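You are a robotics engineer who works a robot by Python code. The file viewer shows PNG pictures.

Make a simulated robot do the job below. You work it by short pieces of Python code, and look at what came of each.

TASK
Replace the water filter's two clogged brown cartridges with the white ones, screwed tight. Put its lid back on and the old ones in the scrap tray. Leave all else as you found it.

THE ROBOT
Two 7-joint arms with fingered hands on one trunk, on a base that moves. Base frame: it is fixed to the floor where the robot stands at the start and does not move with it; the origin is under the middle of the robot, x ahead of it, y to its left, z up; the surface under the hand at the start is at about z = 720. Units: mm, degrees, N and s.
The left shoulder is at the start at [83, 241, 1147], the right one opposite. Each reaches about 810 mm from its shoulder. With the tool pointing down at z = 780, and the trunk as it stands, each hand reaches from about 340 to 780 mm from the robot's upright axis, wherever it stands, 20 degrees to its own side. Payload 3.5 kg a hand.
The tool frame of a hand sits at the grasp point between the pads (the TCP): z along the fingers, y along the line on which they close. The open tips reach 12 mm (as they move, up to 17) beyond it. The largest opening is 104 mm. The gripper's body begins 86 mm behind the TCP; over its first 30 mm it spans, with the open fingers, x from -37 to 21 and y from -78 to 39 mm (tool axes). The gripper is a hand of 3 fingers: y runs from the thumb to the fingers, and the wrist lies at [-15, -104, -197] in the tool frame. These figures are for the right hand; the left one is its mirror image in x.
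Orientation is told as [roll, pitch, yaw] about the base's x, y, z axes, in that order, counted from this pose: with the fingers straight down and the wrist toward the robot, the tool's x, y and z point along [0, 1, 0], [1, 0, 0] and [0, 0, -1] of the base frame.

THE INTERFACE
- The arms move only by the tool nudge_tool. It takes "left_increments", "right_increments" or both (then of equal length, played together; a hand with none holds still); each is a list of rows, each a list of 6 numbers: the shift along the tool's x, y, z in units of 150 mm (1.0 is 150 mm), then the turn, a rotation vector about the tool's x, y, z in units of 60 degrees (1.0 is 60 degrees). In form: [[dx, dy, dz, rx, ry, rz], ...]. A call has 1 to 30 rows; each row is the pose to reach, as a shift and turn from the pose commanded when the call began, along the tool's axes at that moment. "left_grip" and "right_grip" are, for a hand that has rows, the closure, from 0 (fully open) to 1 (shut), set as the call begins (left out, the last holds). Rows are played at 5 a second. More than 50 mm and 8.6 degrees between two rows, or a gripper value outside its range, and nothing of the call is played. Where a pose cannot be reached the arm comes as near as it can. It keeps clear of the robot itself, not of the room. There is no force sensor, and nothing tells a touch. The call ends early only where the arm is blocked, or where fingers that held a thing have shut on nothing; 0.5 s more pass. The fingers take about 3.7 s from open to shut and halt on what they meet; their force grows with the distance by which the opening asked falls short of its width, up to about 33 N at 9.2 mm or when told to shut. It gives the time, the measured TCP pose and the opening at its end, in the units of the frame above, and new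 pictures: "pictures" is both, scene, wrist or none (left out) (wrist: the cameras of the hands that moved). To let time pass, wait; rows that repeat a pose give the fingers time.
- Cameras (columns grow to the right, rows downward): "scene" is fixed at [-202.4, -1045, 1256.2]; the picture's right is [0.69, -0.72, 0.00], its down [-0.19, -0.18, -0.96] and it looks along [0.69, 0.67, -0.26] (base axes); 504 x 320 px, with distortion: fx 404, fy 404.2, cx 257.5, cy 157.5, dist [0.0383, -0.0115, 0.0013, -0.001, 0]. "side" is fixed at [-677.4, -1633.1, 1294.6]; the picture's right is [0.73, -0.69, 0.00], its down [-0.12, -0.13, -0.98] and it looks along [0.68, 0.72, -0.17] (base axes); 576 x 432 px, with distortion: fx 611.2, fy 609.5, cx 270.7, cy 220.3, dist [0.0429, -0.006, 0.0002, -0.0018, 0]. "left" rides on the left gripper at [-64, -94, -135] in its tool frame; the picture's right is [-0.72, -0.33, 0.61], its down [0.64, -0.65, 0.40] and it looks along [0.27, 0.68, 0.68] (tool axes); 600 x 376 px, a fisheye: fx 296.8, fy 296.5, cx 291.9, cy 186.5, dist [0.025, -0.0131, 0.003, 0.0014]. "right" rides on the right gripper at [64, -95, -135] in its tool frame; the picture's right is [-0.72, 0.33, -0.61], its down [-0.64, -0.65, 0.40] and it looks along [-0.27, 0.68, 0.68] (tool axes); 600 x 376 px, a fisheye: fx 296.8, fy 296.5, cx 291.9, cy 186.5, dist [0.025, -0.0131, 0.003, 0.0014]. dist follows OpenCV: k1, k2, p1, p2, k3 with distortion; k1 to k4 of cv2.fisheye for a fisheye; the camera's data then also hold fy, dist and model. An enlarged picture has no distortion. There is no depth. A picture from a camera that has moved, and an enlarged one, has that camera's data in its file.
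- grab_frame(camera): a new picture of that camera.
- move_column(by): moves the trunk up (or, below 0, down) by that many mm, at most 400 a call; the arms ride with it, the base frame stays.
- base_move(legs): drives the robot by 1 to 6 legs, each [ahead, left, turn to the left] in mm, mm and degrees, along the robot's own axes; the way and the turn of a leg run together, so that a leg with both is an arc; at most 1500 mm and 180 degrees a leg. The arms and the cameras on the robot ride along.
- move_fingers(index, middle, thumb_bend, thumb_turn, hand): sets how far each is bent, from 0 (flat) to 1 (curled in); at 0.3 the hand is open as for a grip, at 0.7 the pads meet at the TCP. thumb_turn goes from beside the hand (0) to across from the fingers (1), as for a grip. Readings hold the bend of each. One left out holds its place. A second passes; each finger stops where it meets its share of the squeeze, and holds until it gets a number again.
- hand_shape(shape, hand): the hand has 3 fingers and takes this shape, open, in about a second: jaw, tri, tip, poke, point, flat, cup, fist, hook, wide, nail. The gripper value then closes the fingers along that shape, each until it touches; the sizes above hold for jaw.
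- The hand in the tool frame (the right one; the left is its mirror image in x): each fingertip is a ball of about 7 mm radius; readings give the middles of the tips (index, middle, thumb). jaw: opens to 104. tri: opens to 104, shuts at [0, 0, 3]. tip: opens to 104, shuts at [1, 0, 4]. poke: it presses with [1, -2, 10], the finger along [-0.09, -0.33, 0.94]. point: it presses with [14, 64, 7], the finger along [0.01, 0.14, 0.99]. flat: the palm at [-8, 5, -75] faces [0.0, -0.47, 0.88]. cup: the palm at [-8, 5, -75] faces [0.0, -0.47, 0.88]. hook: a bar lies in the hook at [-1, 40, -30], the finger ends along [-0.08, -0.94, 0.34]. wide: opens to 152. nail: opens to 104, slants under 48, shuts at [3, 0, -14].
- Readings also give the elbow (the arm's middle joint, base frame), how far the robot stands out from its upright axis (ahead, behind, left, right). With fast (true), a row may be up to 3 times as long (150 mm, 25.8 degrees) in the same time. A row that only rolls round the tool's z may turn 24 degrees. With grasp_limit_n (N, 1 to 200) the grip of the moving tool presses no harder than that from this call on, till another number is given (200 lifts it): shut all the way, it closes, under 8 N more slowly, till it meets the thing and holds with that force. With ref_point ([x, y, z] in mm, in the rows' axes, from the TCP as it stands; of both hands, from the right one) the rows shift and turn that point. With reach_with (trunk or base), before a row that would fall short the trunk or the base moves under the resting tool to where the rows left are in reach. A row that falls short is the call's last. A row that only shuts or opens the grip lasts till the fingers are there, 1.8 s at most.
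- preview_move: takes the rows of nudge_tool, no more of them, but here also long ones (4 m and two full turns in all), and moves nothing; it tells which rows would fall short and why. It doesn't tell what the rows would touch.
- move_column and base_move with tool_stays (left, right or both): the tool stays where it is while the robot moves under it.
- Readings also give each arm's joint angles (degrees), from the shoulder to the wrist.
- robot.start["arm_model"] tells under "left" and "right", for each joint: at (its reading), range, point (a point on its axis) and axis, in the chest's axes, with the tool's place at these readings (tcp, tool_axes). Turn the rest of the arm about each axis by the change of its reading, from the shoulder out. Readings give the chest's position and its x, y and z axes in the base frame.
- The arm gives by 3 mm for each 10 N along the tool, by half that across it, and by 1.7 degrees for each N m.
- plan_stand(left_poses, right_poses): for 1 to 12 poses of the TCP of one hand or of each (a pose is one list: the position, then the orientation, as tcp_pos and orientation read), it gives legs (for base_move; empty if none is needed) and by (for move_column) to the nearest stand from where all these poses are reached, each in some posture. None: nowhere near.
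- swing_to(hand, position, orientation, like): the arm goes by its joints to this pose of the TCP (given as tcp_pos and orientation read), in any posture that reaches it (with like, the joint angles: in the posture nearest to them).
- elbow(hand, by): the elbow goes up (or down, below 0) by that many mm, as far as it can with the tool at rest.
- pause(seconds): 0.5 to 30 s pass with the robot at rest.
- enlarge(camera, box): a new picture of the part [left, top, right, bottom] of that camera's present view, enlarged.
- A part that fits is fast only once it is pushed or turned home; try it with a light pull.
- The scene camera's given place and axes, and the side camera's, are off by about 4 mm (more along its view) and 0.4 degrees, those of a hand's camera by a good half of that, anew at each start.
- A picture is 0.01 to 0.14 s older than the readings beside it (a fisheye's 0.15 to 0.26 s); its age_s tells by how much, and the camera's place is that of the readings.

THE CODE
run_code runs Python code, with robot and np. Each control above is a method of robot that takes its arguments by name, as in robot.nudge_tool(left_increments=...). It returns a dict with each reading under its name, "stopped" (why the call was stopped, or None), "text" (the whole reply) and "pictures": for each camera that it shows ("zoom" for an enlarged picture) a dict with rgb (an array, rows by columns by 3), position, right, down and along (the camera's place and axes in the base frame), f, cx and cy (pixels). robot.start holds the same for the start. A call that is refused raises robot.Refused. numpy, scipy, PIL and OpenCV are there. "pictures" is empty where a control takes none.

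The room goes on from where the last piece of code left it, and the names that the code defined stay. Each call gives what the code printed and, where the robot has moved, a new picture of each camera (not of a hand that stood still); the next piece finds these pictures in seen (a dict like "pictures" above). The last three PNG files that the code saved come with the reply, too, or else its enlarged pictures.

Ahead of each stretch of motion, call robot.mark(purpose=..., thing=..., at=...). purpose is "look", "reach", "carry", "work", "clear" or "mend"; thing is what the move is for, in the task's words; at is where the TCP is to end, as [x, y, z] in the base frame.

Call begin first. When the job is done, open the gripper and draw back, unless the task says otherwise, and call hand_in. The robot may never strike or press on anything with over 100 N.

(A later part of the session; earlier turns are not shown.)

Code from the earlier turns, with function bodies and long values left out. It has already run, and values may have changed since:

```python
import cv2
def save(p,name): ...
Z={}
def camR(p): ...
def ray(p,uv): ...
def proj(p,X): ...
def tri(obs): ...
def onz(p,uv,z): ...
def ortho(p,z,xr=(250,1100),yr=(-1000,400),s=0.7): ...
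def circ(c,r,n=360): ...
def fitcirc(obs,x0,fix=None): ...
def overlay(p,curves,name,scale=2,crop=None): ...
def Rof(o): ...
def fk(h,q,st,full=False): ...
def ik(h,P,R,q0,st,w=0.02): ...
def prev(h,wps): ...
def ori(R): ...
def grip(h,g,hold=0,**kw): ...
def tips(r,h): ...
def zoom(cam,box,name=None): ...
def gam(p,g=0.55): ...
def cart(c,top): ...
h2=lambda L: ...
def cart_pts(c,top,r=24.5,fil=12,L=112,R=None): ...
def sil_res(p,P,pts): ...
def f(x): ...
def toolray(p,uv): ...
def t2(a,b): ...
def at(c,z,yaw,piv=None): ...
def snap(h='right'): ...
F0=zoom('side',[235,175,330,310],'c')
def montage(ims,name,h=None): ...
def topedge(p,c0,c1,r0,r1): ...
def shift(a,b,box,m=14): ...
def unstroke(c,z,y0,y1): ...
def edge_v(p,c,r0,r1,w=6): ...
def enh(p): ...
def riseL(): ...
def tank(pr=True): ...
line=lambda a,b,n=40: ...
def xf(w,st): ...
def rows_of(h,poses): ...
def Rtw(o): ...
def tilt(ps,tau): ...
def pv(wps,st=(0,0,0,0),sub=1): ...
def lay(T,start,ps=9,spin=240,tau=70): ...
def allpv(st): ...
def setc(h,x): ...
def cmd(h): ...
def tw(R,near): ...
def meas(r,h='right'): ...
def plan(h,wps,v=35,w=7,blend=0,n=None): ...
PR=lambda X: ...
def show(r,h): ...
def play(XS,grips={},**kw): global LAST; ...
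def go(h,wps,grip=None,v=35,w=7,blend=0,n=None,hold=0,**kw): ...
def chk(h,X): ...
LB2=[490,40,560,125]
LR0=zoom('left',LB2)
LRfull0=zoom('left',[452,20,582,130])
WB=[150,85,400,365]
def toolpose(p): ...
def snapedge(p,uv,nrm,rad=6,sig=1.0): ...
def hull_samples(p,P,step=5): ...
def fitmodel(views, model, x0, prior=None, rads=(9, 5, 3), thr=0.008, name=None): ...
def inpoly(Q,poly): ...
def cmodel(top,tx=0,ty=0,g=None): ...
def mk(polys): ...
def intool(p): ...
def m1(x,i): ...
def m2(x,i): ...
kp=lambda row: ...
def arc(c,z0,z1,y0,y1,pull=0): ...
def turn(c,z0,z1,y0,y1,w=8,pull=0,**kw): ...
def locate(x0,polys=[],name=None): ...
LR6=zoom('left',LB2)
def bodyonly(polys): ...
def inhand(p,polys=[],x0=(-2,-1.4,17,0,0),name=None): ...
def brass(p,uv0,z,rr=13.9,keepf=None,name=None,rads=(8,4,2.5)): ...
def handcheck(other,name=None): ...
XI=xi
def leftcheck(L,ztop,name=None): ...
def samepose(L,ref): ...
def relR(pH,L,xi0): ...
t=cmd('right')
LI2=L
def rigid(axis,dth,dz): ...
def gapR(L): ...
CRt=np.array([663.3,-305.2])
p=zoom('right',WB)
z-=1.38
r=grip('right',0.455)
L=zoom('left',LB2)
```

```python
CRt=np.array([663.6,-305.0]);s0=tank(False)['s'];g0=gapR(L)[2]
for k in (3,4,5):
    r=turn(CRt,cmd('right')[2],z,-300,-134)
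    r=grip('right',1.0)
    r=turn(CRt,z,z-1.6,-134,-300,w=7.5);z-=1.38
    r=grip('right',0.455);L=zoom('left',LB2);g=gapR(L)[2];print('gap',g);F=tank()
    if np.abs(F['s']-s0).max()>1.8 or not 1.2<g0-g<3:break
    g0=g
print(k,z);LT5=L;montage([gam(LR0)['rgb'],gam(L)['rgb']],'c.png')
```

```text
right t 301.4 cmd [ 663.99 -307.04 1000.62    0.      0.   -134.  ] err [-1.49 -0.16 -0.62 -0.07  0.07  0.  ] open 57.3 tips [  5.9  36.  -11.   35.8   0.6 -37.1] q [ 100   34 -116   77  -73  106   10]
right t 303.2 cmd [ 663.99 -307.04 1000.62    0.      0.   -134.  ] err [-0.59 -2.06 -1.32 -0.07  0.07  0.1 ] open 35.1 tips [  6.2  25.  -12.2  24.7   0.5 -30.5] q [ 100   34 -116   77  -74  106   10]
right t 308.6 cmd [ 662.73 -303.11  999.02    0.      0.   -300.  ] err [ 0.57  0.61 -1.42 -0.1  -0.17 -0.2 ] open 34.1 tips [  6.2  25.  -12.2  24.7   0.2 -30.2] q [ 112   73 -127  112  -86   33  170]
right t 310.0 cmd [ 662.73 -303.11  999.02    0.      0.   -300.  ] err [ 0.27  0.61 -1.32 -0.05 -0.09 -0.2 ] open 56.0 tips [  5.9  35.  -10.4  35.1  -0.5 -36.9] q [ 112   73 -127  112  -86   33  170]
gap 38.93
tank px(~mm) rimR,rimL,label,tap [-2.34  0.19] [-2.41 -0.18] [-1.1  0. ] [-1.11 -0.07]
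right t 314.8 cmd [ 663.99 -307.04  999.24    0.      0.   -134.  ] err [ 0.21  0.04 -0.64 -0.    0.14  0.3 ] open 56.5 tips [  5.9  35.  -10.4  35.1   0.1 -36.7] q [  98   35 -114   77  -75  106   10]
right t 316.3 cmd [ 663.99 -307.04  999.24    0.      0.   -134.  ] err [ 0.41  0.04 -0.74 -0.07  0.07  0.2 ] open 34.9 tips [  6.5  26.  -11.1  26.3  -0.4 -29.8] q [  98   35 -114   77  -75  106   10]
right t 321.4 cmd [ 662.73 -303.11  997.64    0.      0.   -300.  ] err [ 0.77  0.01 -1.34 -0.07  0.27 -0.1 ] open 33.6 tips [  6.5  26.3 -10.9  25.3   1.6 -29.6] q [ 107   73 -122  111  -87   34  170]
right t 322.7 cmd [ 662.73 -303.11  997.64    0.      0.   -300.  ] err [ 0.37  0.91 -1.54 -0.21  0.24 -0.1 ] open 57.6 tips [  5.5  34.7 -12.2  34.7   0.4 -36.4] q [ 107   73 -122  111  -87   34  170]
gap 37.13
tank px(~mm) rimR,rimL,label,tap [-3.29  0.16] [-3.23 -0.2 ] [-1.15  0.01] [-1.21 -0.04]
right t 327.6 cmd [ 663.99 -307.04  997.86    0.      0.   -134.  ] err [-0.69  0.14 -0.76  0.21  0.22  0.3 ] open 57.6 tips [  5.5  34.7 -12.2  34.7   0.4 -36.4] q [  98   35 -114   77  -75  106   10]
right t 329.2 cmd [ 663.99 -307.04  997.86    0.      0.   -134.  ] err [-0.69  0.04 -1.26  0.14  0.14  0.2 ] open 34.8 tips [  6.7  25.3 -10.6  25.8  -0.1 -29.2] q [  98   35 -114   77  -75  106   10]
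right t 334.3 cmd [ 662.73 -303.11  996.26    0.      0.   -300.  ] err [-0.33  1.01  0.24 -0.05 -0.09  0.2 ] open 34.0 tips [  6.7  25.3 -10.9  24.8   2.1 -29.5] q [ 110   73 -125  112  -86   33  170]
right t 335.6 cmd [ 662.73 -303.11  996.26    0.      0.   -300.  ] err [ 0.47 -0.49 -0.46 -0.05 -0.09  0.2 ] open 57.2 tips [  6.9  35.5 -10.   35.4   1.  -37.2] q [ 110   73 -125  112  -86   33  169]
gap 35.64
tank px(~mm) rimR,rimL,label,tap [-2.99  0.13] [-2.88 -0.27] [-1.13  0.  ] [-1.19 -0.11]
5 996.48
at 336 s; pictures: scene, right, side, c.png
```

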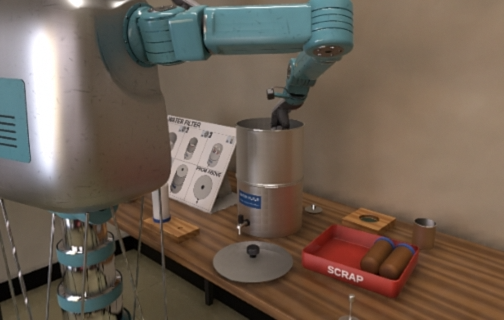

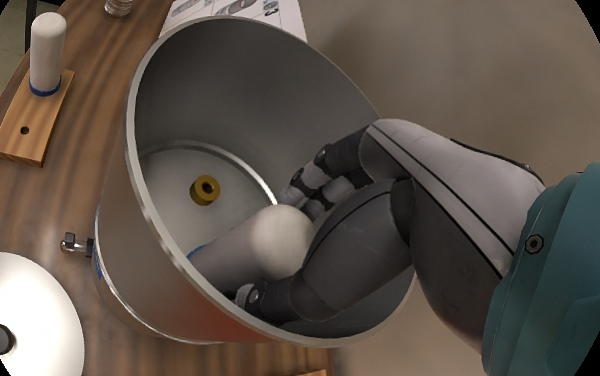

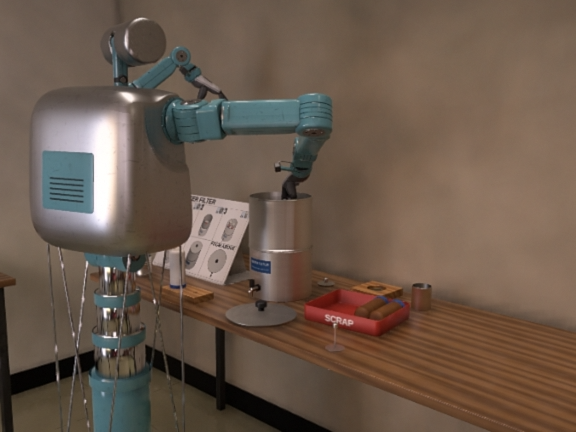

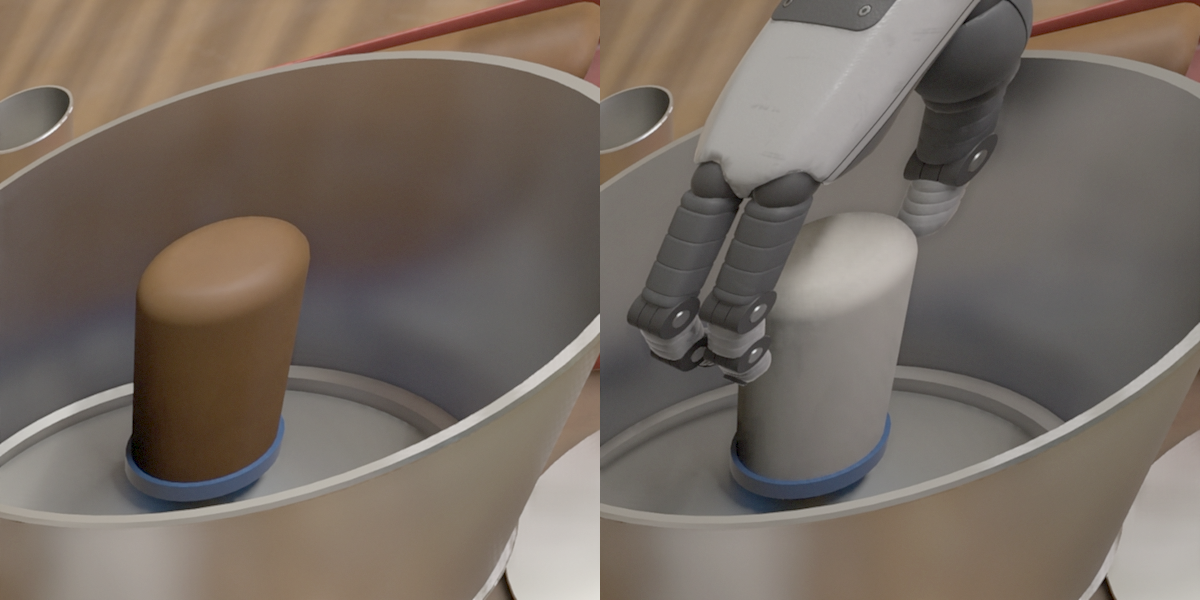

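```python
def tighten(c,z0,y0,y1,step=20,press=3.5,lim=0.75,s0=None,first=True):
    s0=tank(False)['s'] if s0 is None else s0;y=y0
    while y>y1+.1:
        yn=max(y1,y-step);zz=z0-press-3*(y0-yn)/360
        r=turn(c,cmd('right')[2],zz,y,yn,w=6.5);y=yn
        F=tank();lag=meas(r)[5]-y;print('   lag',round(lag,2))
        if lag>lim or np.abs(F['s']-s0)[2:].max()>0.8 or np.abs(F['s']-s0)[:2].max()>2.2: print('RESISTS at',y);return y,True
    return y,False
r=turn(CRt,cmd('right')[2],z,-300,-134)
r=grip('right',1.0);sT=tank()['s']
y,res=tighten(CRt,z,-134,-300,step=24)
p=zoom('right',WB);L=zoom('left',LB2);print(gapR(L));montage([gam(L)['rgb'],gam(p)['rgb']],'c.png')
```

```text
right t 340.5 cmd [ 663.99 -307.04  996.48    0.      0.   -134.  ] err [-0.09 -1.06 -1.28  0.14  0.    0.4 ] open 57.3 tips [  6.9  35.5 -10.   35.4   0.  -37.7] q [  99   34 -115   76  -74  106   10]
right t 342.0 cmd [ 663.99 -307.04  996.48    0.      0.   -134.  ] err [-0.39 -1.16 -1.38  0.    0.    0.2 ] open 34.7 tips [  5.7  25.4 -11.1  26.5  -0.2 -30. ] q [  99   34 -115   77  -74  106   10]
tank px(~mm) rimR,rimL,label,tap [-2.65  0.14] [-2.87 -0.28] [-1.13  0.01] [-1.18 -0.08]
right t 343.3 cmd [ 663.12 -307.03  992.78    0.      0.   -158.  ] err [-0.12 -0.37  2.82 -0.24 -0.21  0.3 ] open 33.3 tips [  5.7  25.4 -11.5  25.2  -0.5 -28.6] q [  96   36 -112   69  -65  105   25]
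tank px(~mm) rimR,rimL,label,tap [-2.87  0.11] [-2.89 -0.28] [-1.13  0.01] [-1.17 -0.08]
   lag 0.3
right t 344.6 cmd [ 662.34 -306.66  992.58    0.      0.   -182.  ] err [ 0.56 -0.34  1.72 -0.2  -0.09  0.4 ] open 32.7 tips [  5.7  25.4 -11.5  25.2  -0.5 -28.6] q [  95   40 -109   66  -57  100   42]
tank px(~mm) rimR,rimL,label,tap [-2.83  0.11] [-2.88 -0.27] [-1.14  0.01] [-1.16 -0.04]
   lag 0.4
right t 345.9 cmd [ 661.78 -306.    992.38    0.      0.   -206.  ] err [-0.08 -0.2   1.82  0.09  0.18  0.  ] open 32.9 tips [  5.7  25.4 -11.5  25.2   1.1 -28.5] q [  96   46 -110   70  -50   90   60]
tank px(~mm) rimR,rimL,label,tap [-2.61  0.12] [-2.88 -0.27] [-1.16  0.01] [-1.17 -0.01]
   lag 0.0
right t 347.2 cmd [ 661.53 -305.17  992.18    0.      0.   -230.  ] err [-0.53 -0.23  1.92  0.09  0.21  0.5 ] open 33.2 tips [  5.7  25.4 -11.5  25.2   1.1 -28.5] q [  96   55 -109   78  -47   77   78]
tank px(~mm) rimR,rimL,label,tap [-2.72  0.23] [-2.84 -0.28] [-1.13 -0.  ] [-1.21 -0.  ]
   lag 0.5
right t 348.4 cmd [ 661.64 -304.32  991.98    0.      0.   -254.  ] err [-0.44 -0.58  1.52  0.2   0.37  0.2 ] open 33.3 tips [  5.7  25.4 -11.5  25.2   1.1 -28.5] q [  97   63 -110   89  -50   61  100]
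tank px(~mm) rimR,rimL,label,tap [-2.65  0.13] [-2.86 -0.29] [-1.13 -0.  ] [-1.21 -0.01]
   lag 0.2
right t 349.8 cmd [ 662.08 -303.58  991.78    0.      0.   -278.  ] err [ 0.02 -0.22  1.52  0.11  0.09  0.  ] open 33.0 tips [  6.9  25.5 -11.5  25.2   1.1 -28.5] q [ 101   70 -116  101  -61   43  128]
tank px(~mm) rimR,rimL,label,tap [-2.98  0.11] [-2.84 -0.31] [-1.12 -0.  ] [-1.22 -0.04]
   lag 0.0
right t 351.2 cmd [ 662.73 -303.11  991.6     0.      0.   -300.  ] err [-0.63  0.81  1.8   0.12 -0.19  0.2 ] open 33.0 tips [  5.7  24.7 -11.5  25.2   1.1 -28.5] q [ 107   73 -123  111  -88   33  170]
tank px(~mm) rimR,rimL,label,tap [-2.97  0.1 ] [-2.86 -0.31] [-1.12 -0.01] [-1.23 -0.09]
   lag 0.2
(np.float64(481.23), np.float64(515.24), np.float64(34.01))
at 351 s; pictures: scene, right, side, c.png
```

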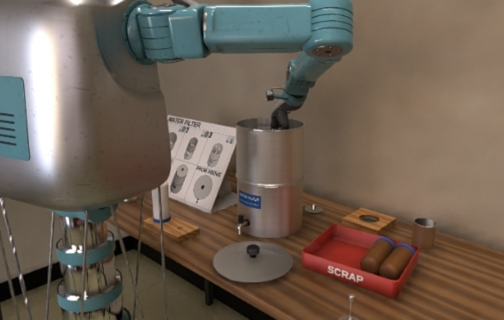

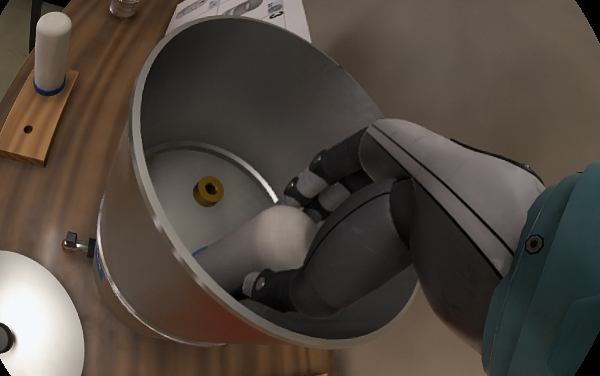

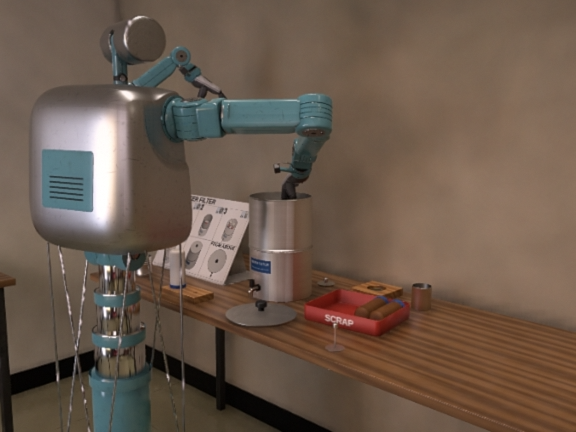

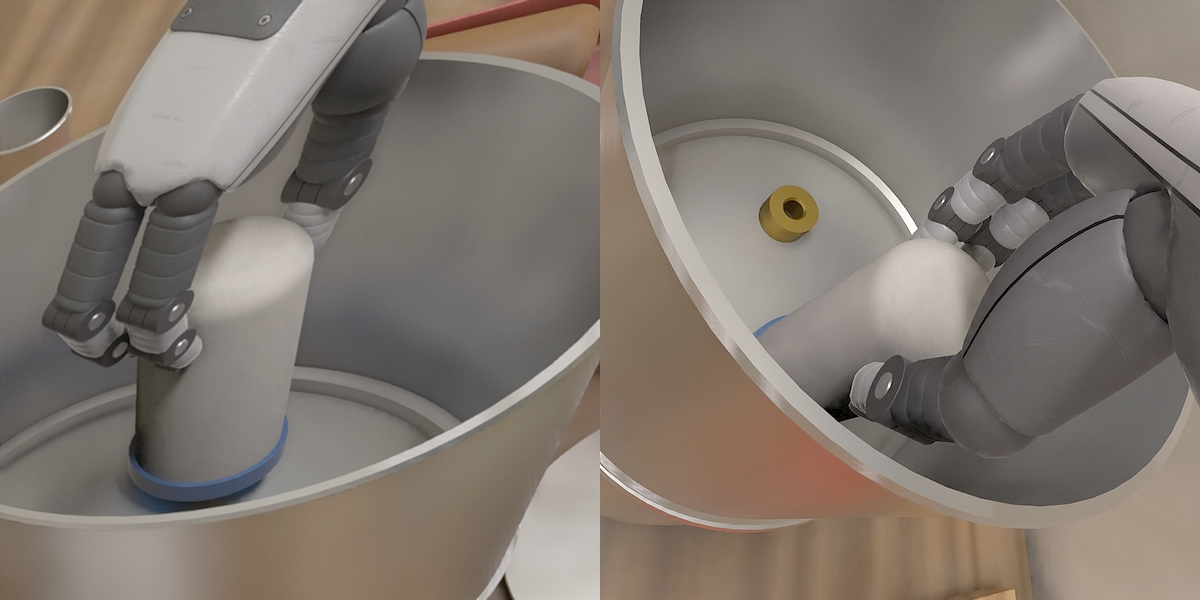

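```python
z-=1.38
r=grip('right',0.455)
r=turn(CRt,cmd('right')[2],z,-300,-134)
r=grip('right',1.0);sT=tank()['s'];pT0=zoom('right',WB);LT0=zoom('left',LB2);print(gapR(LT0))
y,res=tighten(CRt,z,-134,-278,step=18,press=4.5)
p=zoom('right',WB);L=zoom('left',LB2);print(gapR(L));montage([gam(L)['rgb'],gam(p)['rgb']],'c.png')
```

```text
right t 352.4 cmd [ 662.73 -303.11  991.6     0.      0.   -300.  ] err [ 0.87  1.11 -0.4  -0.01 -0.22  0.2 ] open 56.3 tips [  5.6  36.2 -11.   34.7   0.2 -36.6] q [ 107   73 -123  111  -88   32  170]
right t 357.3 cmd [ 663.99 -307.04  995.1     0.      0.   -134.  ] err [ 1.21  0.04 -1.1   0.14  0.    0.  ] open 56.8 tips [  5.6  36.2 -11.   33.6   0.2 -36.6] q [  98   34 -114   77  -74  106   10]
right t 358.9 cmd [ 663.99 -307.04  995.1     0.      0.   -134.  ] err [ 1.01  0.44 -1.2   0.21  0.07 -0.1 ] open 35.1 tips [  8.9  25.4 -11.4  26.1  -0.3 -28.9] q [  98   34 -114   76  -74  106   10]
tank px(~mm) rimR,rimL,label,tap [-2.69  0.11] [-2.86 -0.3 ] [-1.12 -0.  ] [-1.16 -0.1 ]
(np.float64(480.73), np.float64(514.44), np.float64(33.71))
right t 360.1 cmd [ 663.34 -307.06  990.45    0.      0.   -152.  ] err [ 0.46 -1.34  3.05 -0.09 -0.05 -0.1 ] open 35.5 tips [  4.8  24.5 -12.3  25.1  -0.3 -28.9] q [  96   35 -112   70  -68  105   21]
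tank px(~mm) rimR,rimL,label,tap [-2.85  0.05] [-2.86 -0.27] [-1.12  0.  ] [-1.18 -0.1 ]
   lag -0.1
right t 361.1 cmd [ 662.71 -306.88  990.3     0.      0.   -170.  ] err [ 0.09  0.18  2.3   0.02 -0.1   0.5 ] open 34.9 tips [  4.8  24.5 -10.7  24.6  -0.1 -29.6] q [  95   38 -110   67  -61  103   33]
tank px(~mm) rimR,rimL,label,tap [-2.9   0.11] [-2.85 -0.28] [-1.13  0.  ] [-1.18 -0.11]
   lag 0.5
right t 362.2 cmd [ 662.18 -306.52  990.15    0.      0.   -188.  ] err [-0.88 -0.68  1.85 -0.03 -0.2   0.2 ] open 34.9 tips [  4.8  24.5 -11.3  25.9   1.  -28.7] q [  94   42 -108   67  -56   98   47]
tank px(~mm) rimR,rimL,label,tap [-2.49  0.01] [-2.86 -0.28] [-1.11 -0.  ] [-1.2  -0.05]
   lag 0.2
right t 363.2 cmd [ 661.78 -306.    990.      0.      0.   -206.  ] err [-0.88 -1.4   2.1  -0.22 -0.23  0.6 ] open 34.5 tips [  4.8  24.5 -11.3  25.9  -3.  -28.2] q [  95   46 -109   70  -50   90   59]
tank px(~mm) rimR,rimL,label,tap [-2.58  0.12] [-2.85 -0.29] [-1.14 -0.  ] [-1.21 -0.03]
   lag 0.6
right t 364.3 cmd [ 661.56 -305.39  989.85    0.      0.   -224.  ] err [-1.26 -1.01  2.65 -0.07 -0.07  0.6 ] open 34.0 tips [  5.8  24.6 -11.3  25.9  -4.1 -28.8] q [  95   52 -109   76  -48   81   73]
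tank px(~mm) rimR,rimL,label,tap [-2.75  0.19] [-2.87 -0.3 ] [-1.12 -0.02] [-1.27 -0.11]
   lag 0.6
right t 365.6 cmd [ 661.54 -304.74  989.7     0.      0.   -242.  ] err [1.66 0.34 1.9  0.04 0.14 1.2 ] open 32.8 tips [  5.5  23.7 -10.6  24.6  -2.1 -30.1] q [  95   58 -109   82  -48   70   88]
tank px(~mm) rimR,rimL,label,tap [10.64 -1.25] [11.6  -1.59] [-5.72 -7.27] [-11.17 -11.85]
   lag 1.2
RESISTS at -242
(np.float64(482.84), np.float64(512.2), np.float64(29.36))
at 366 s; pictures: scene, right, side, c.png
```

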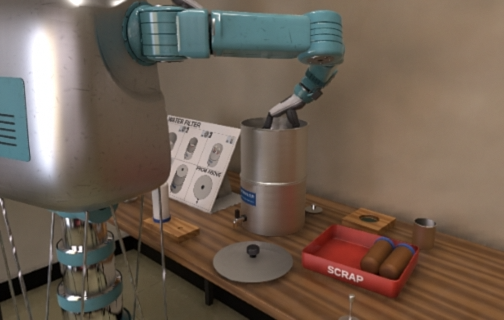

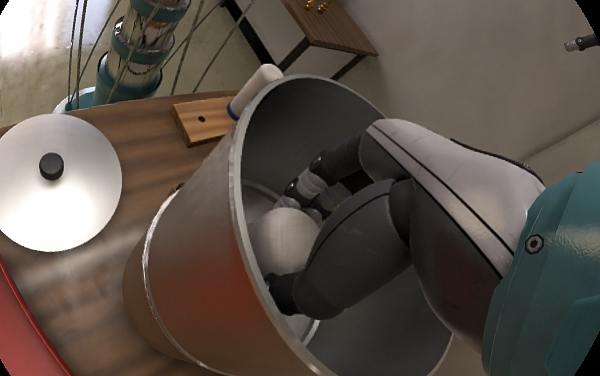

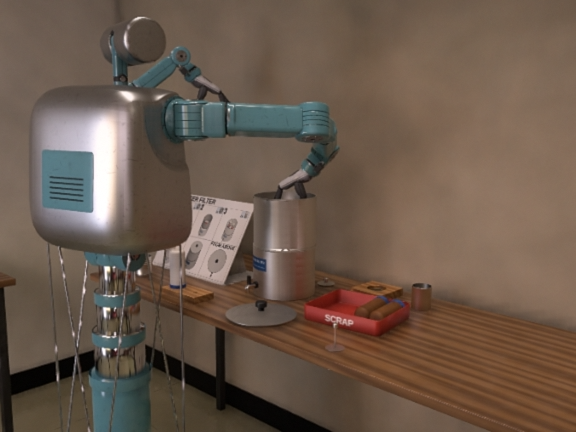

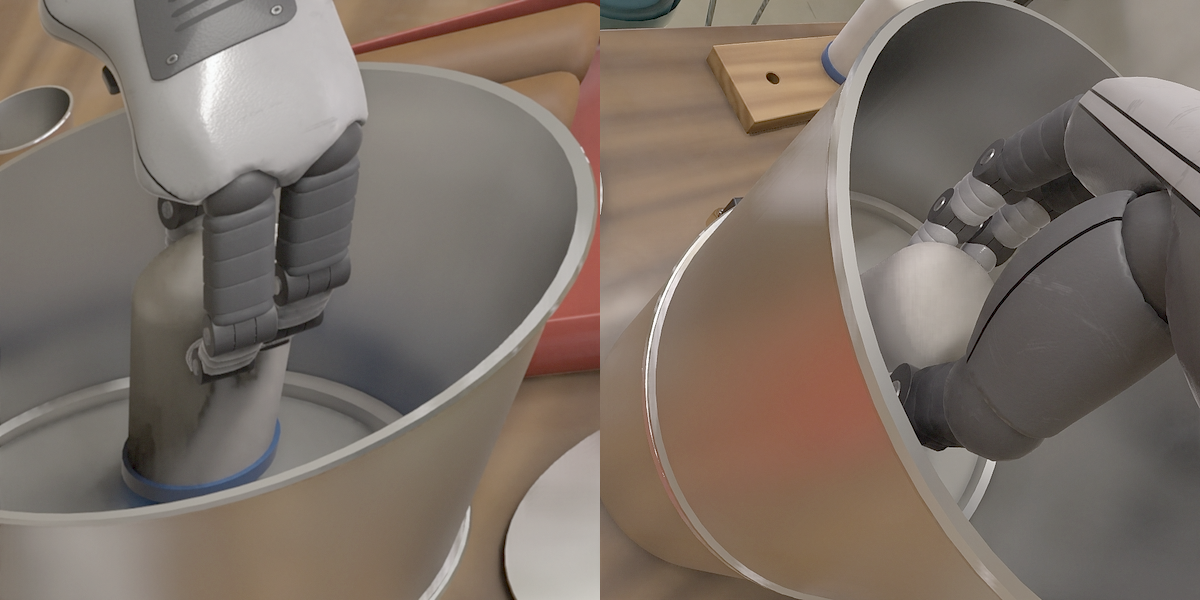

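```python
r=robot.pause(seconds=0.5);show(r,'right');show(r,'left');LAST=r;print(r['right_elbow'],r['left_elbow'])
Lf=zoom('left',[452,20,582,130]);pT1=zoom('right',WB)
ALL=lambda Q,k,pa,p:np.ones(len(Q),bool)
def rimfit(p,c0,keep=ALL,name=None,rads=(10,5,2.5)):
    return fitmodel([(p,keep)],lambda x,i:[circ([x[0],x[1],1038],99.0,180)],c0,rads=rads,name=name)
print('left cam before',rimfit(LRfull0,[664,-264.5],rads=(3,2)),'now',rimfit(Lf,[675,-265],name='a.png',rads=(4,2.5,2)))
print('hand cam',fitcirc([(pT1,[(250,180),(254,120),(275,60),(305,20),(256,260),(282,345),(320,435),(370,520),(430,590),(450,17),(500,57)])],[675,-263,1038,98],{2:1038}))
F=tank();save(F,'b.png')
tapz=tri([(Z['d_f'],(190,337)),(Z['r_f'],(136,528))]);print(tapz)
zoom('left',[535,140,590,195],'c')
```

```text
right t 366.2 cmd [ 661.54 -304.74  989.7     0.      0.   -242.  ] err [0.16 0.34 2.6  0.   0.   1.1 ] open 32.4 tips [  5.5  23.7 -12.4  24.7   0.2 -29.9] q [  95   59 -109   83  -48   69   88]
left t 366.2 cmd [ 685.  115. 1290.    0.    0.  -28.] err [ 0.7  -0.3   1.6   0.05  0.09  0.1 ] open 103.7 tips [ -5.9  57.5  11.9  58.7   0.  -58.9] q [100  17 -51  63  76 -91  -2]
[506.1, -541.2, 1271.8] [386.0, 250.5, 1326.1]
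left cam before (array([ 664.66, -265.11]), 0.23697731990361603) now (array([ 677.72, -267.2 ]), 0.7082630606898164)
hand cam (array([ 676.7, -256. , 1038. ,  102.5]), array([-0.1, -0.8,  0.8, -0.2, -1.9,  1.8,  1.8, -0.1, -1.2, -1.8,  2.6]))
tank px(~mm) rimR,rimL,label,tap [10.87 -1.17] [11.75 -1.56] [-5.55 -7.28] [-11.16 -11.85]
(array([ 534. , -267.7,  789.4]), [1.8, 1.8])
at 366 s; pictures: scene, side, a.png, b.png, c.png
```

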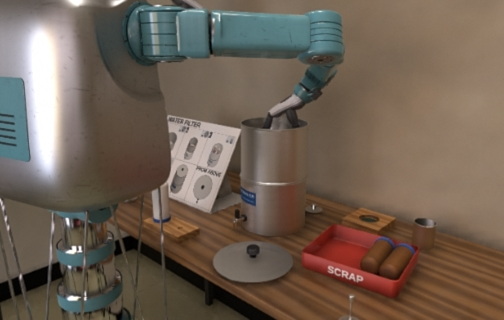

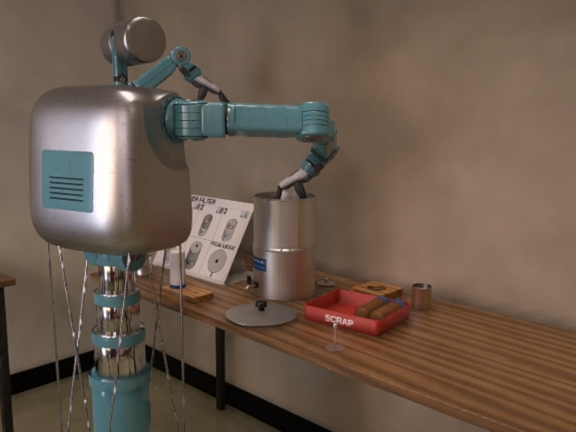

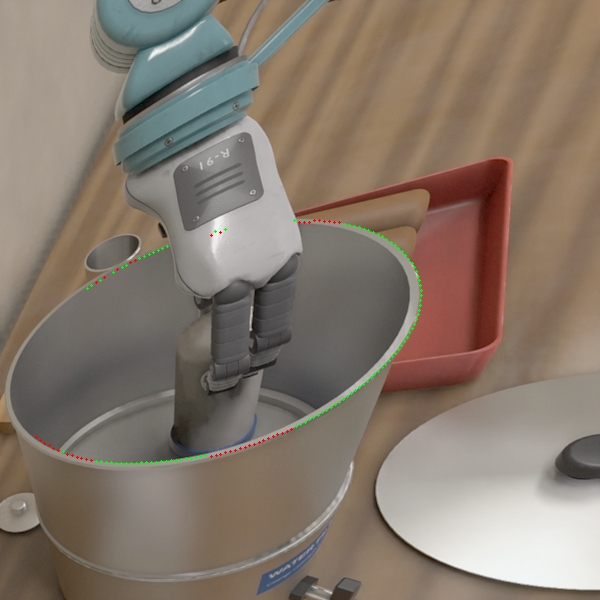

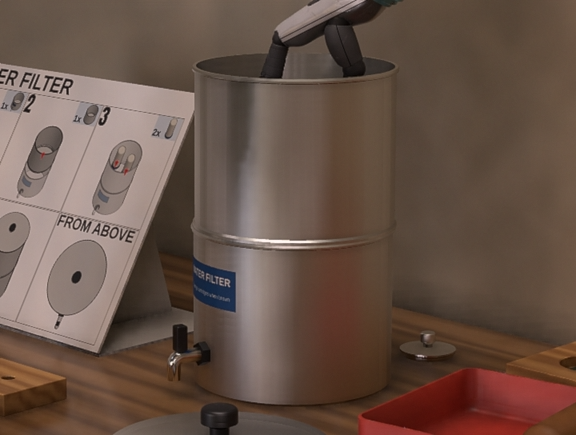

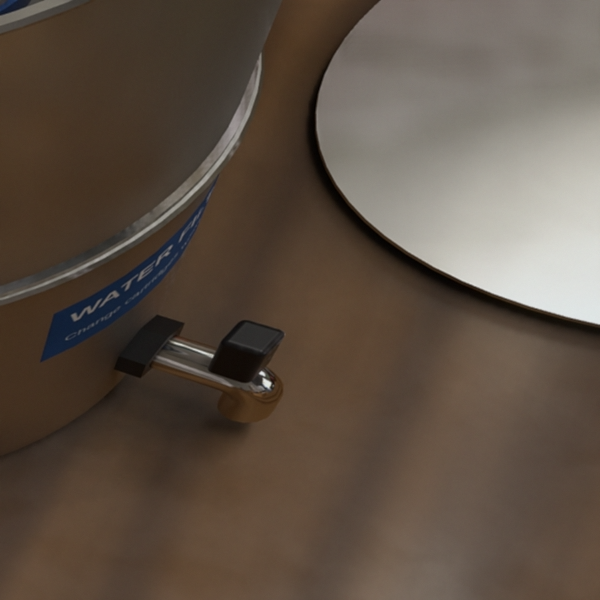

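```python
tap=onz(Z['c'],(253,337),789.4);cT=fitcirc([(Lf,[(13,385),(25,345),(60,309),(20,420),(50,448),(120,463),(200,458),(280,434),(350,391),(398,335),(410,290),(390,248),(340,225),(130,261)])],[678,-266,1038,99],{2:1038});print(tap,cT)
print('turn',np.degrees(np.arctan2(tap[1]-cT[0][1],cT[0][0]-tap[0])),'at first',np.degrees(np.arctan2(-267.7+263.5,664.4-534)))
def leftat(c,al,z,rad=100.3): return [c[0]+rad*np.cos(np.radians(al)),c[1]+rad*np.sin(np.radians(al)),z,0,0,al-180]
CT=np.array([678.5,-264.5])
XL=plan('left',[leftat(CT,100,1130,115),leftat(CT,100,1065)],v=35,blend=20);chk('left',np.vstack([XL,leftat(CT,100,1026)]))
```

```text
[ 555.3 -233.4  789.4] (array([ 680.6, -266.3, 1038. ,   99.2]), array([ 1.5, -1.8,  0.7,  1.4,  0. ,  0.8, -1.7, -3.3, -1.2,  2. ,  2.3, -0.8, -2. , -1.3]))
turn 14.712047009333984 at first -1.8447784674740342
13 every row is in reach
at 366 s; pictures: scene, side
```

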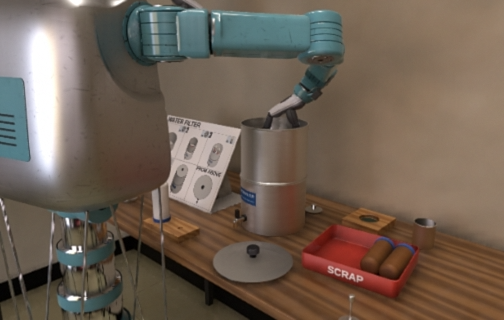

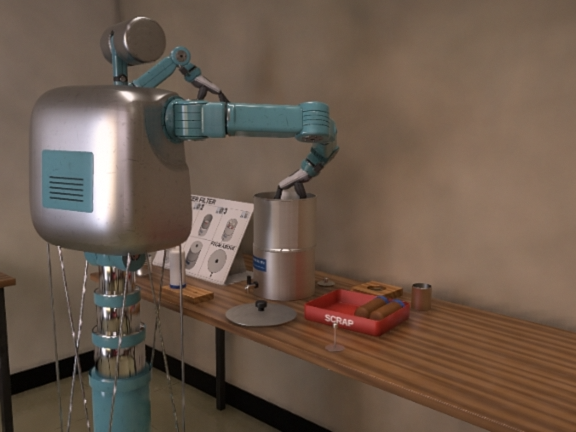

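```python
robot.mark(purpose='reach',thing='water filter (rim, to hold it)',at=[float(v) for v in leftat(CT,100,1026)[:3]])
XL=plan('left',[leftat(CT,100,1130,120),leftat(CT,100,1062)],v=30,blend=20)
r=play({'left':XL},{'left':0.66},grasp_limit_n=25)
r=robot.pause(seconds=0.5);show(r,'left');show(r,'right');LAST=r
pl=snap('left');overlay(gam(pl),[circ(np.r_[CT,1038],99,120),circ(np.r_[CT,1038],103,120),tips(r,'left')],'a.png',3,crop=(190,30,520,376))
zoom('side',[225,130,335,215],'b');
```

```text
left t 369.4 cmd [ 661.08 -165.72 1062.      0.      0.    -80.  ] err [ 1.12  0.02 -0.3   0.02 -0.1   0.2 ] open 35.0 tips [ -6.3  24.5  10.8  23.9  -0.1 -26.1] q [ 89 -13 -84  44 107 -64 -46]
left t 369.9 cmd [ 661.08 -165.72 1062.      0.      0.    -80.  ] err [ 1.02  0.02  0.2   0.02 -0.1   0.2 ] open 35.0 tips [ -6.3  24.5  10.8  23.9  -0.1 -26.1] q [ 89 -13 -84  44 107 -64 -46]
right t 369.9 cmd [ 661.54 -304.74  989.7     0.      0.   -242.  ] err [0.06 0.44 2.6  0.   0.   1.1 ] open 32.4 tips [  5.5  23.7 -12.4  24.7   0.2 -29.9] q [  95   59 -109   83  -48   69   88]
at 370 s; pictures: scene, left, side, a.png, b.png
```

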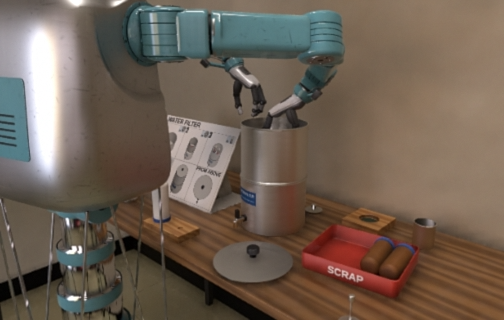

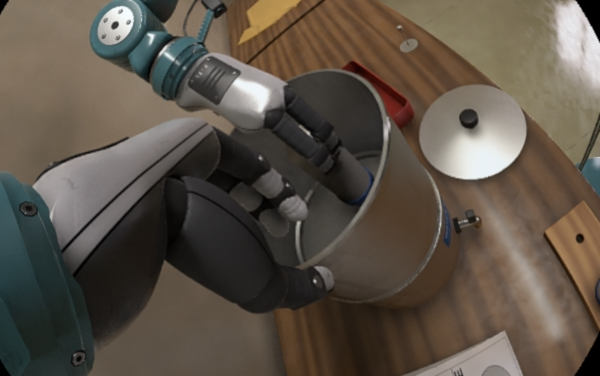

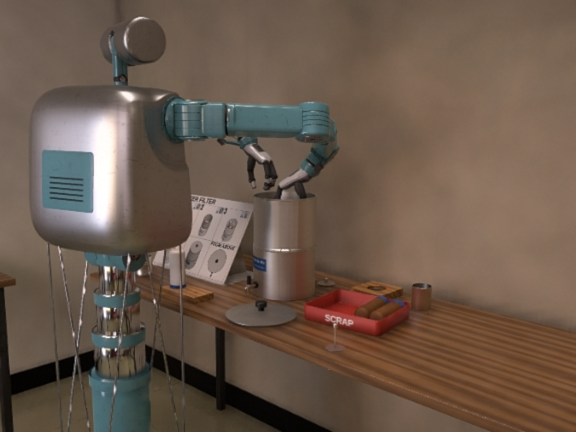

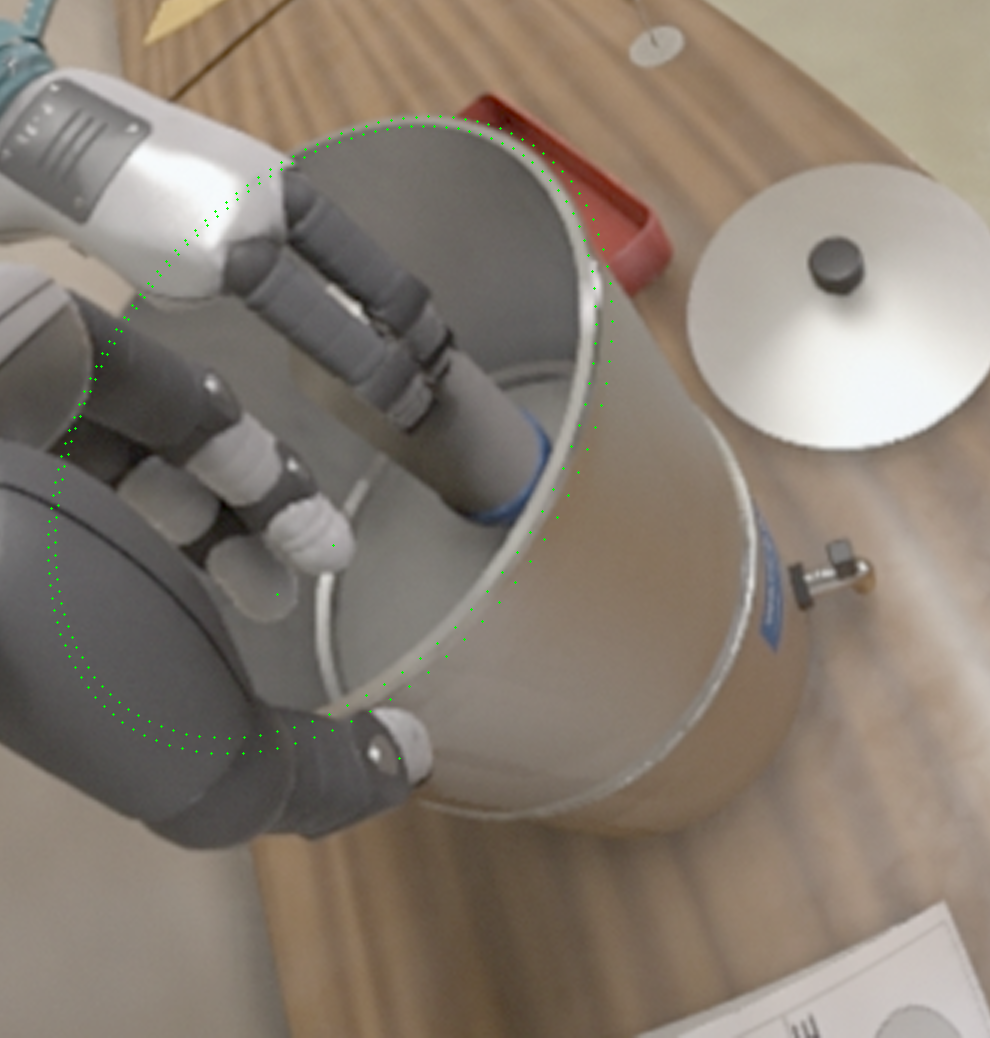

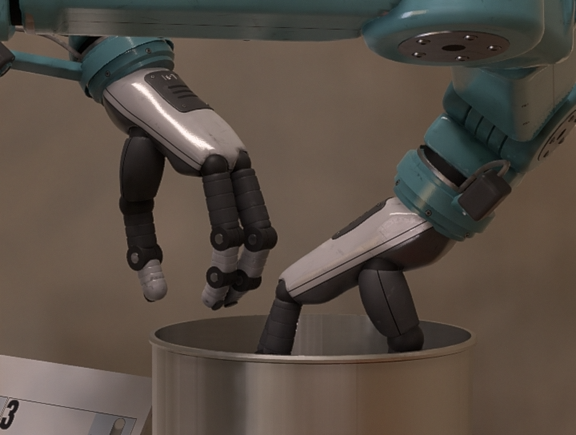

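```python
h3=lambda L:[((u+.5)/3-.5+190,(v+.5)/3-.5+30) for u,v in L]
c2=fitcirc([(pl,h3([(340,139),(430,125),(500,143),(552,195),(577,280),(577,370),(552,455),(510,530),(450,610),(390,665),(345,698)]))],[680,-266,1038,99],{2:1038});print(c2)
CT=(c2[0][:2]+[680.6,-266.3])/2
r=go('left',[leftat(CT,100,1050),leftat(CT,100,1025)],v=10);tank()
r=grip('left',1.0);tank();show(r,'right')
zoom('side',[225,130,335,215],'b');
```

```text
(array([ 682.2, -268.3, 1038. ,  100.3]), array([ 0.8,  0.2, -0.8, -0.4,  0.7, -0.3, -0.3,  0.8,  0.4,  0.2, -0.9]))
left t 371.3 cmd [ 663.98 -168.52 1025.      0.      0.    -80.  ] err [ 1.22  1.52  1.6   0.02 -0.1   0.2 ] open 35.0 tips [ -6.3  24.5  10.8  23.9  -0.1 -26.1] q [ 85 -15 -84  40 105 -62 -49]
tank px(~mm) rimR,rimL,label,tap [10.89 -1.16] [11.98 -1.42] [-6.48 -7.29] [-11.14 -11.72]
left t 374.0 cmd [ 663.98 -168.52 1025.      0.      0.    -80.  ] err [ 1.52  1.62  1.2   0.02 -0.1   0.2 ] open 0.2 tips [-6.3  1.7  7.   3.3  0.  -9.1] q [ 85 -15 -84  40 105 -62 -49]
tank px(~mm) rimR,rimL,label,tap [10.99 -1.07] [11.23 -1.  ] [-7.43 -7.23] [-11.23 -11.8 ]
right t 374.0 cmd [ 661.54 -304.74  989.7     0.      0.   -242.  ] err [-0.04  0.34  2.5  -0.05  0.09  1.  ] open 32.4 tips [  5.5  23.7 -12.4  24.7   0.2 -29.9] q [  95   59 -109   83  -48   69   88]
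at 374 s; pictures: scene, left, side, b.png
```

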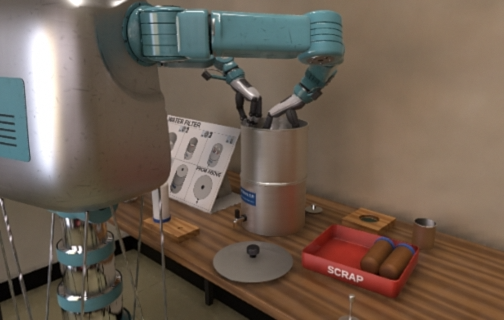

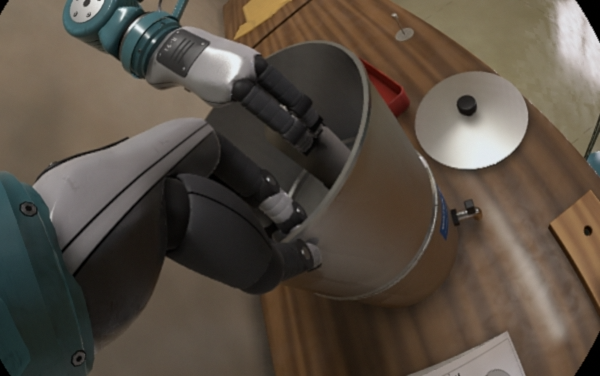

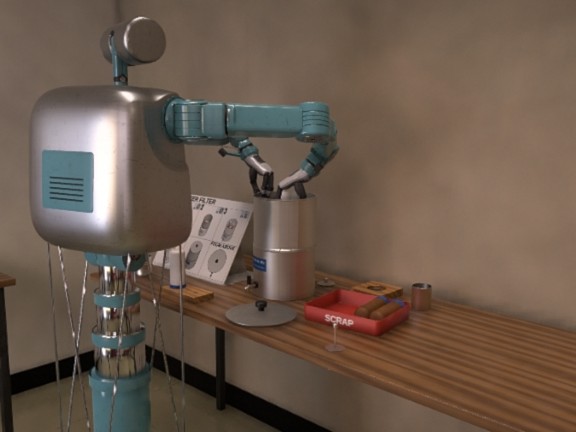

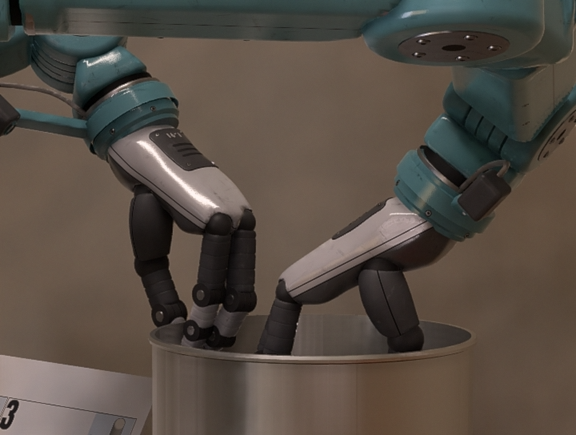

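```python
def rigid(axis,dth,dz=0,h='right',dxy=(0,0)):
    c=cmd(h);out=[];axis=np.array(axis,float)
    for s in np.linspace(0,1,41)[1:]:
        a=np.radians(dth*s);M=np.array([[np.cos(a),-np.sin(a)],[np.sin(a),np.cos(a)]])
        out.append(np.r_[axis+M@(c[:2]-axis)+s*np.array(dxy),c[2]+dz*s,M@c[3:5],c[5]+dth*s])
    return out
AX=np.array([665.0,-305.5]);pA=zoom('right',[250,180,350,290])
robot.mark(purpose='work',thing='first white cartridge (tighten against the held filter)',at=[float(v) for v in rigid(AX,16,0,'left')[-1][:3]])
r=go('left',rigid(AX,8,0,'left'),n=6);r=robot.pause(seconds=0.5);show(r,'left');show(r,'right');F=tank();save(F,'a.png')
pB=zoom('right',[250,180,350,290]);montage([pA['rgb'],pB['rgb']],'b.png')
```

```text
left t 375.6 cmd [ 644.93 -170.   1025.      0.      0.    -72.  ] err [ 4.87  1.7   0.1  -0.03 -0.22  0.1 ] open 0.1 tips [-5.3  0.7 12.9  3.1  3.3 -9.8] q [ 86  -7 -88  58  98 -54 -29]
left t 376.1 cmd [ 644.93 -170.   1025.      0.      0.    -72.  ] err [ 5.17  2.2   0.2  -0.25 -0.19  0.1 ] open 0.1 tips [ -5.4   1.9  12.4   3.9   2.2 -10.5] q [ 86  -7 -88  58  98 -54 -29]
right t 376.1 cmd [ 661.54 -304.74  989.7     0.      0.   -242.  ] err [-4.04 -0.66  1.6  -0.02  0.45  1.6 ] open 32.5 tips [  6.1  24.2 -10.5  26.2  -2.1 -29.6] q [  95   59 -109   83  -48   70   88]
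tank px(~mm) rimR,rimL,label,tap [ 5.61 -0.72] [6.02 0.04] [-34.89  -6.26] [-11.9   -9.92]
at 376 s; pictures: scene, left, side, a.png, b.png
```

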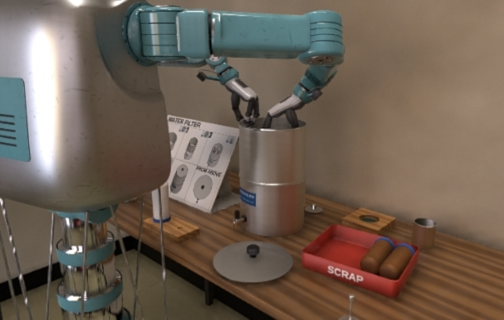

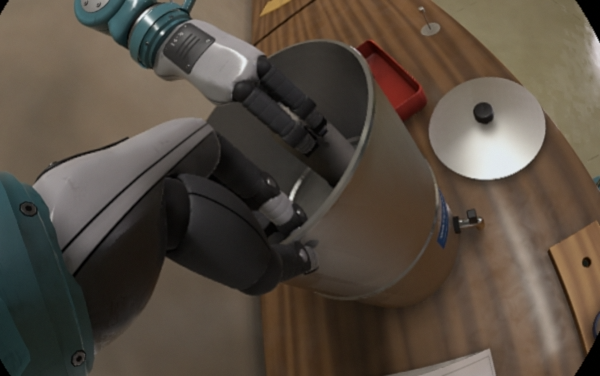

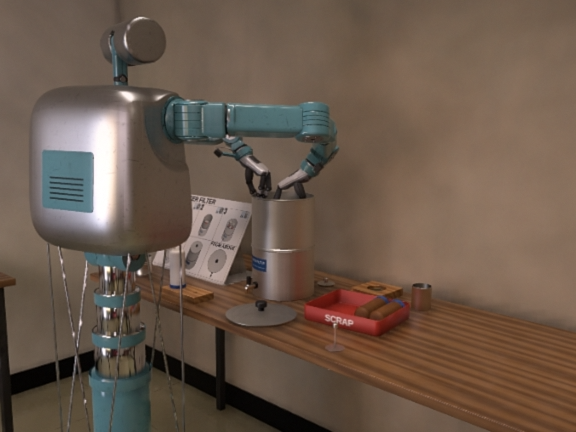

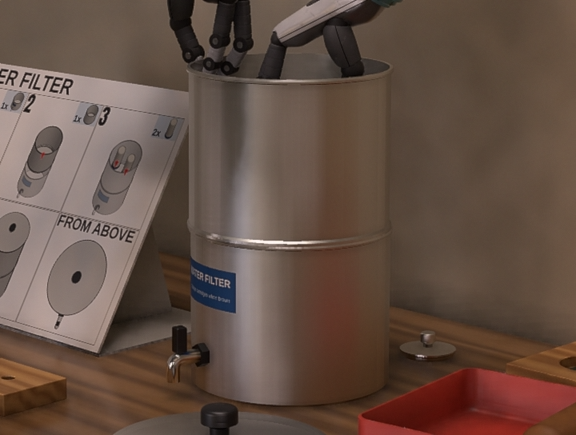

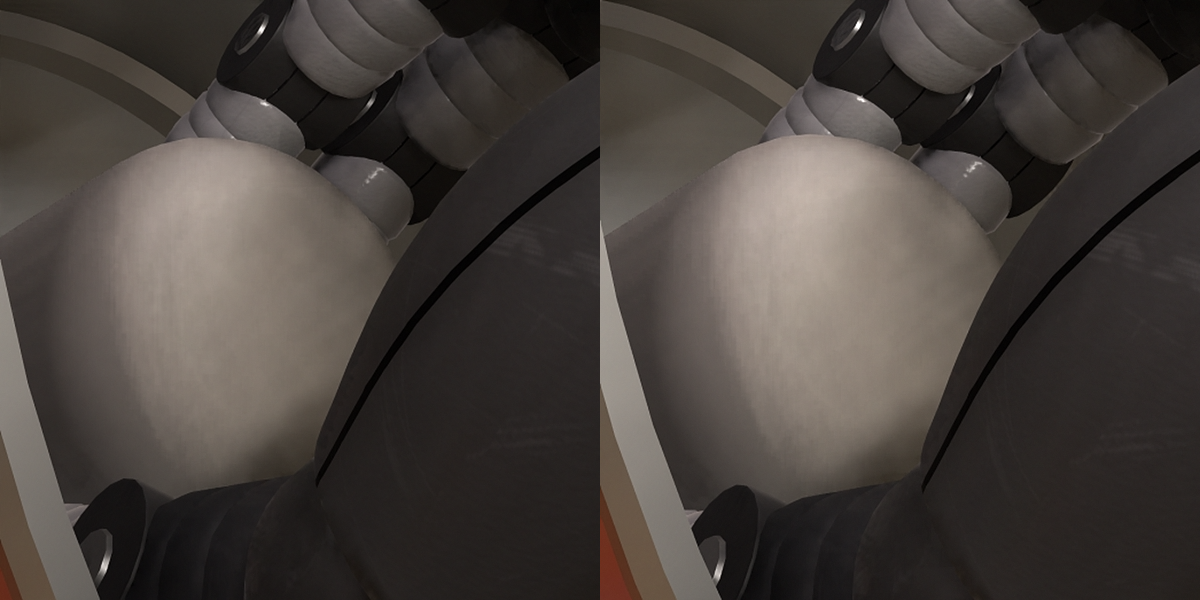

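```python
robot.mark(purpose='mend',thing='water filter (turn it back as found)',at=[float(v) for v in rigid(AX,11,0,'left')[-1][:3]])
XLl=plan('left',rigid(AX,11,0,'left',(1,0)),n=8);XRr=plan('right',rigid(AX,13.5,2.5,'right',(0,0)),n=8)
r=play({'left':XLl,'right':XRr});r=robot.pause(seconds=0.5);show(r,'left');show(r,'right');F=tank();montage([F0['rgb'],F['rgb']],'a.png')
```

```text
left t 378.0 cmd [ 620.44 -176.32 1025.      0.      0.    -61.  ] err [ 3.96  1.52  0.7  -0.04 -0.14  0.  ] open 0.1 tips [ -4.2   0.4   8.    3.2   0.4 -10.3] q [ 88  -2 -93  74  86 -49  -2]
right t 378.0 cmd [ 661.45 -305.57  992.2     0.      0.   -228.5 ] err [-3.25 -0.53  0.3   0.16  0.56  1.2 ] open 32.8 tips [  7.7  24.8  -9.9  26.1   0.9 -29.2] q [  94   54 -108   77  -48   79   77]
left t 378.5 cmd [ 620.44 -176.32 1025.      0.      0.    -61.  ] err [ 4.06  1.42  0.7  -0.04 -0.14  0.  ] open 0.1 tips [ -6.1   1.4   8.    3.2   0.4 -10.3] q [ 88  -2 -93  74  86 -49  -2]
right t 378.5 cmd [ 661.45 -305.57  992.2     0.      0.   -228.5 ] err [-3.25 -0.53  0.3   0.16  0.56  1.2 ] open 32.8 tips [  7.7  24.8  -9.9  26.1   0.9 -29.2] q [  94   54 -108   77  -48   79   77]
tank px(~mm) rimR,rimL,label,tap [-0.9   0.29] [-0.86 -0.32] [-11.75  -2.88] [-11.02  -4.34]
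at 379 s; pictures: scene, right, left, side, a.png
```

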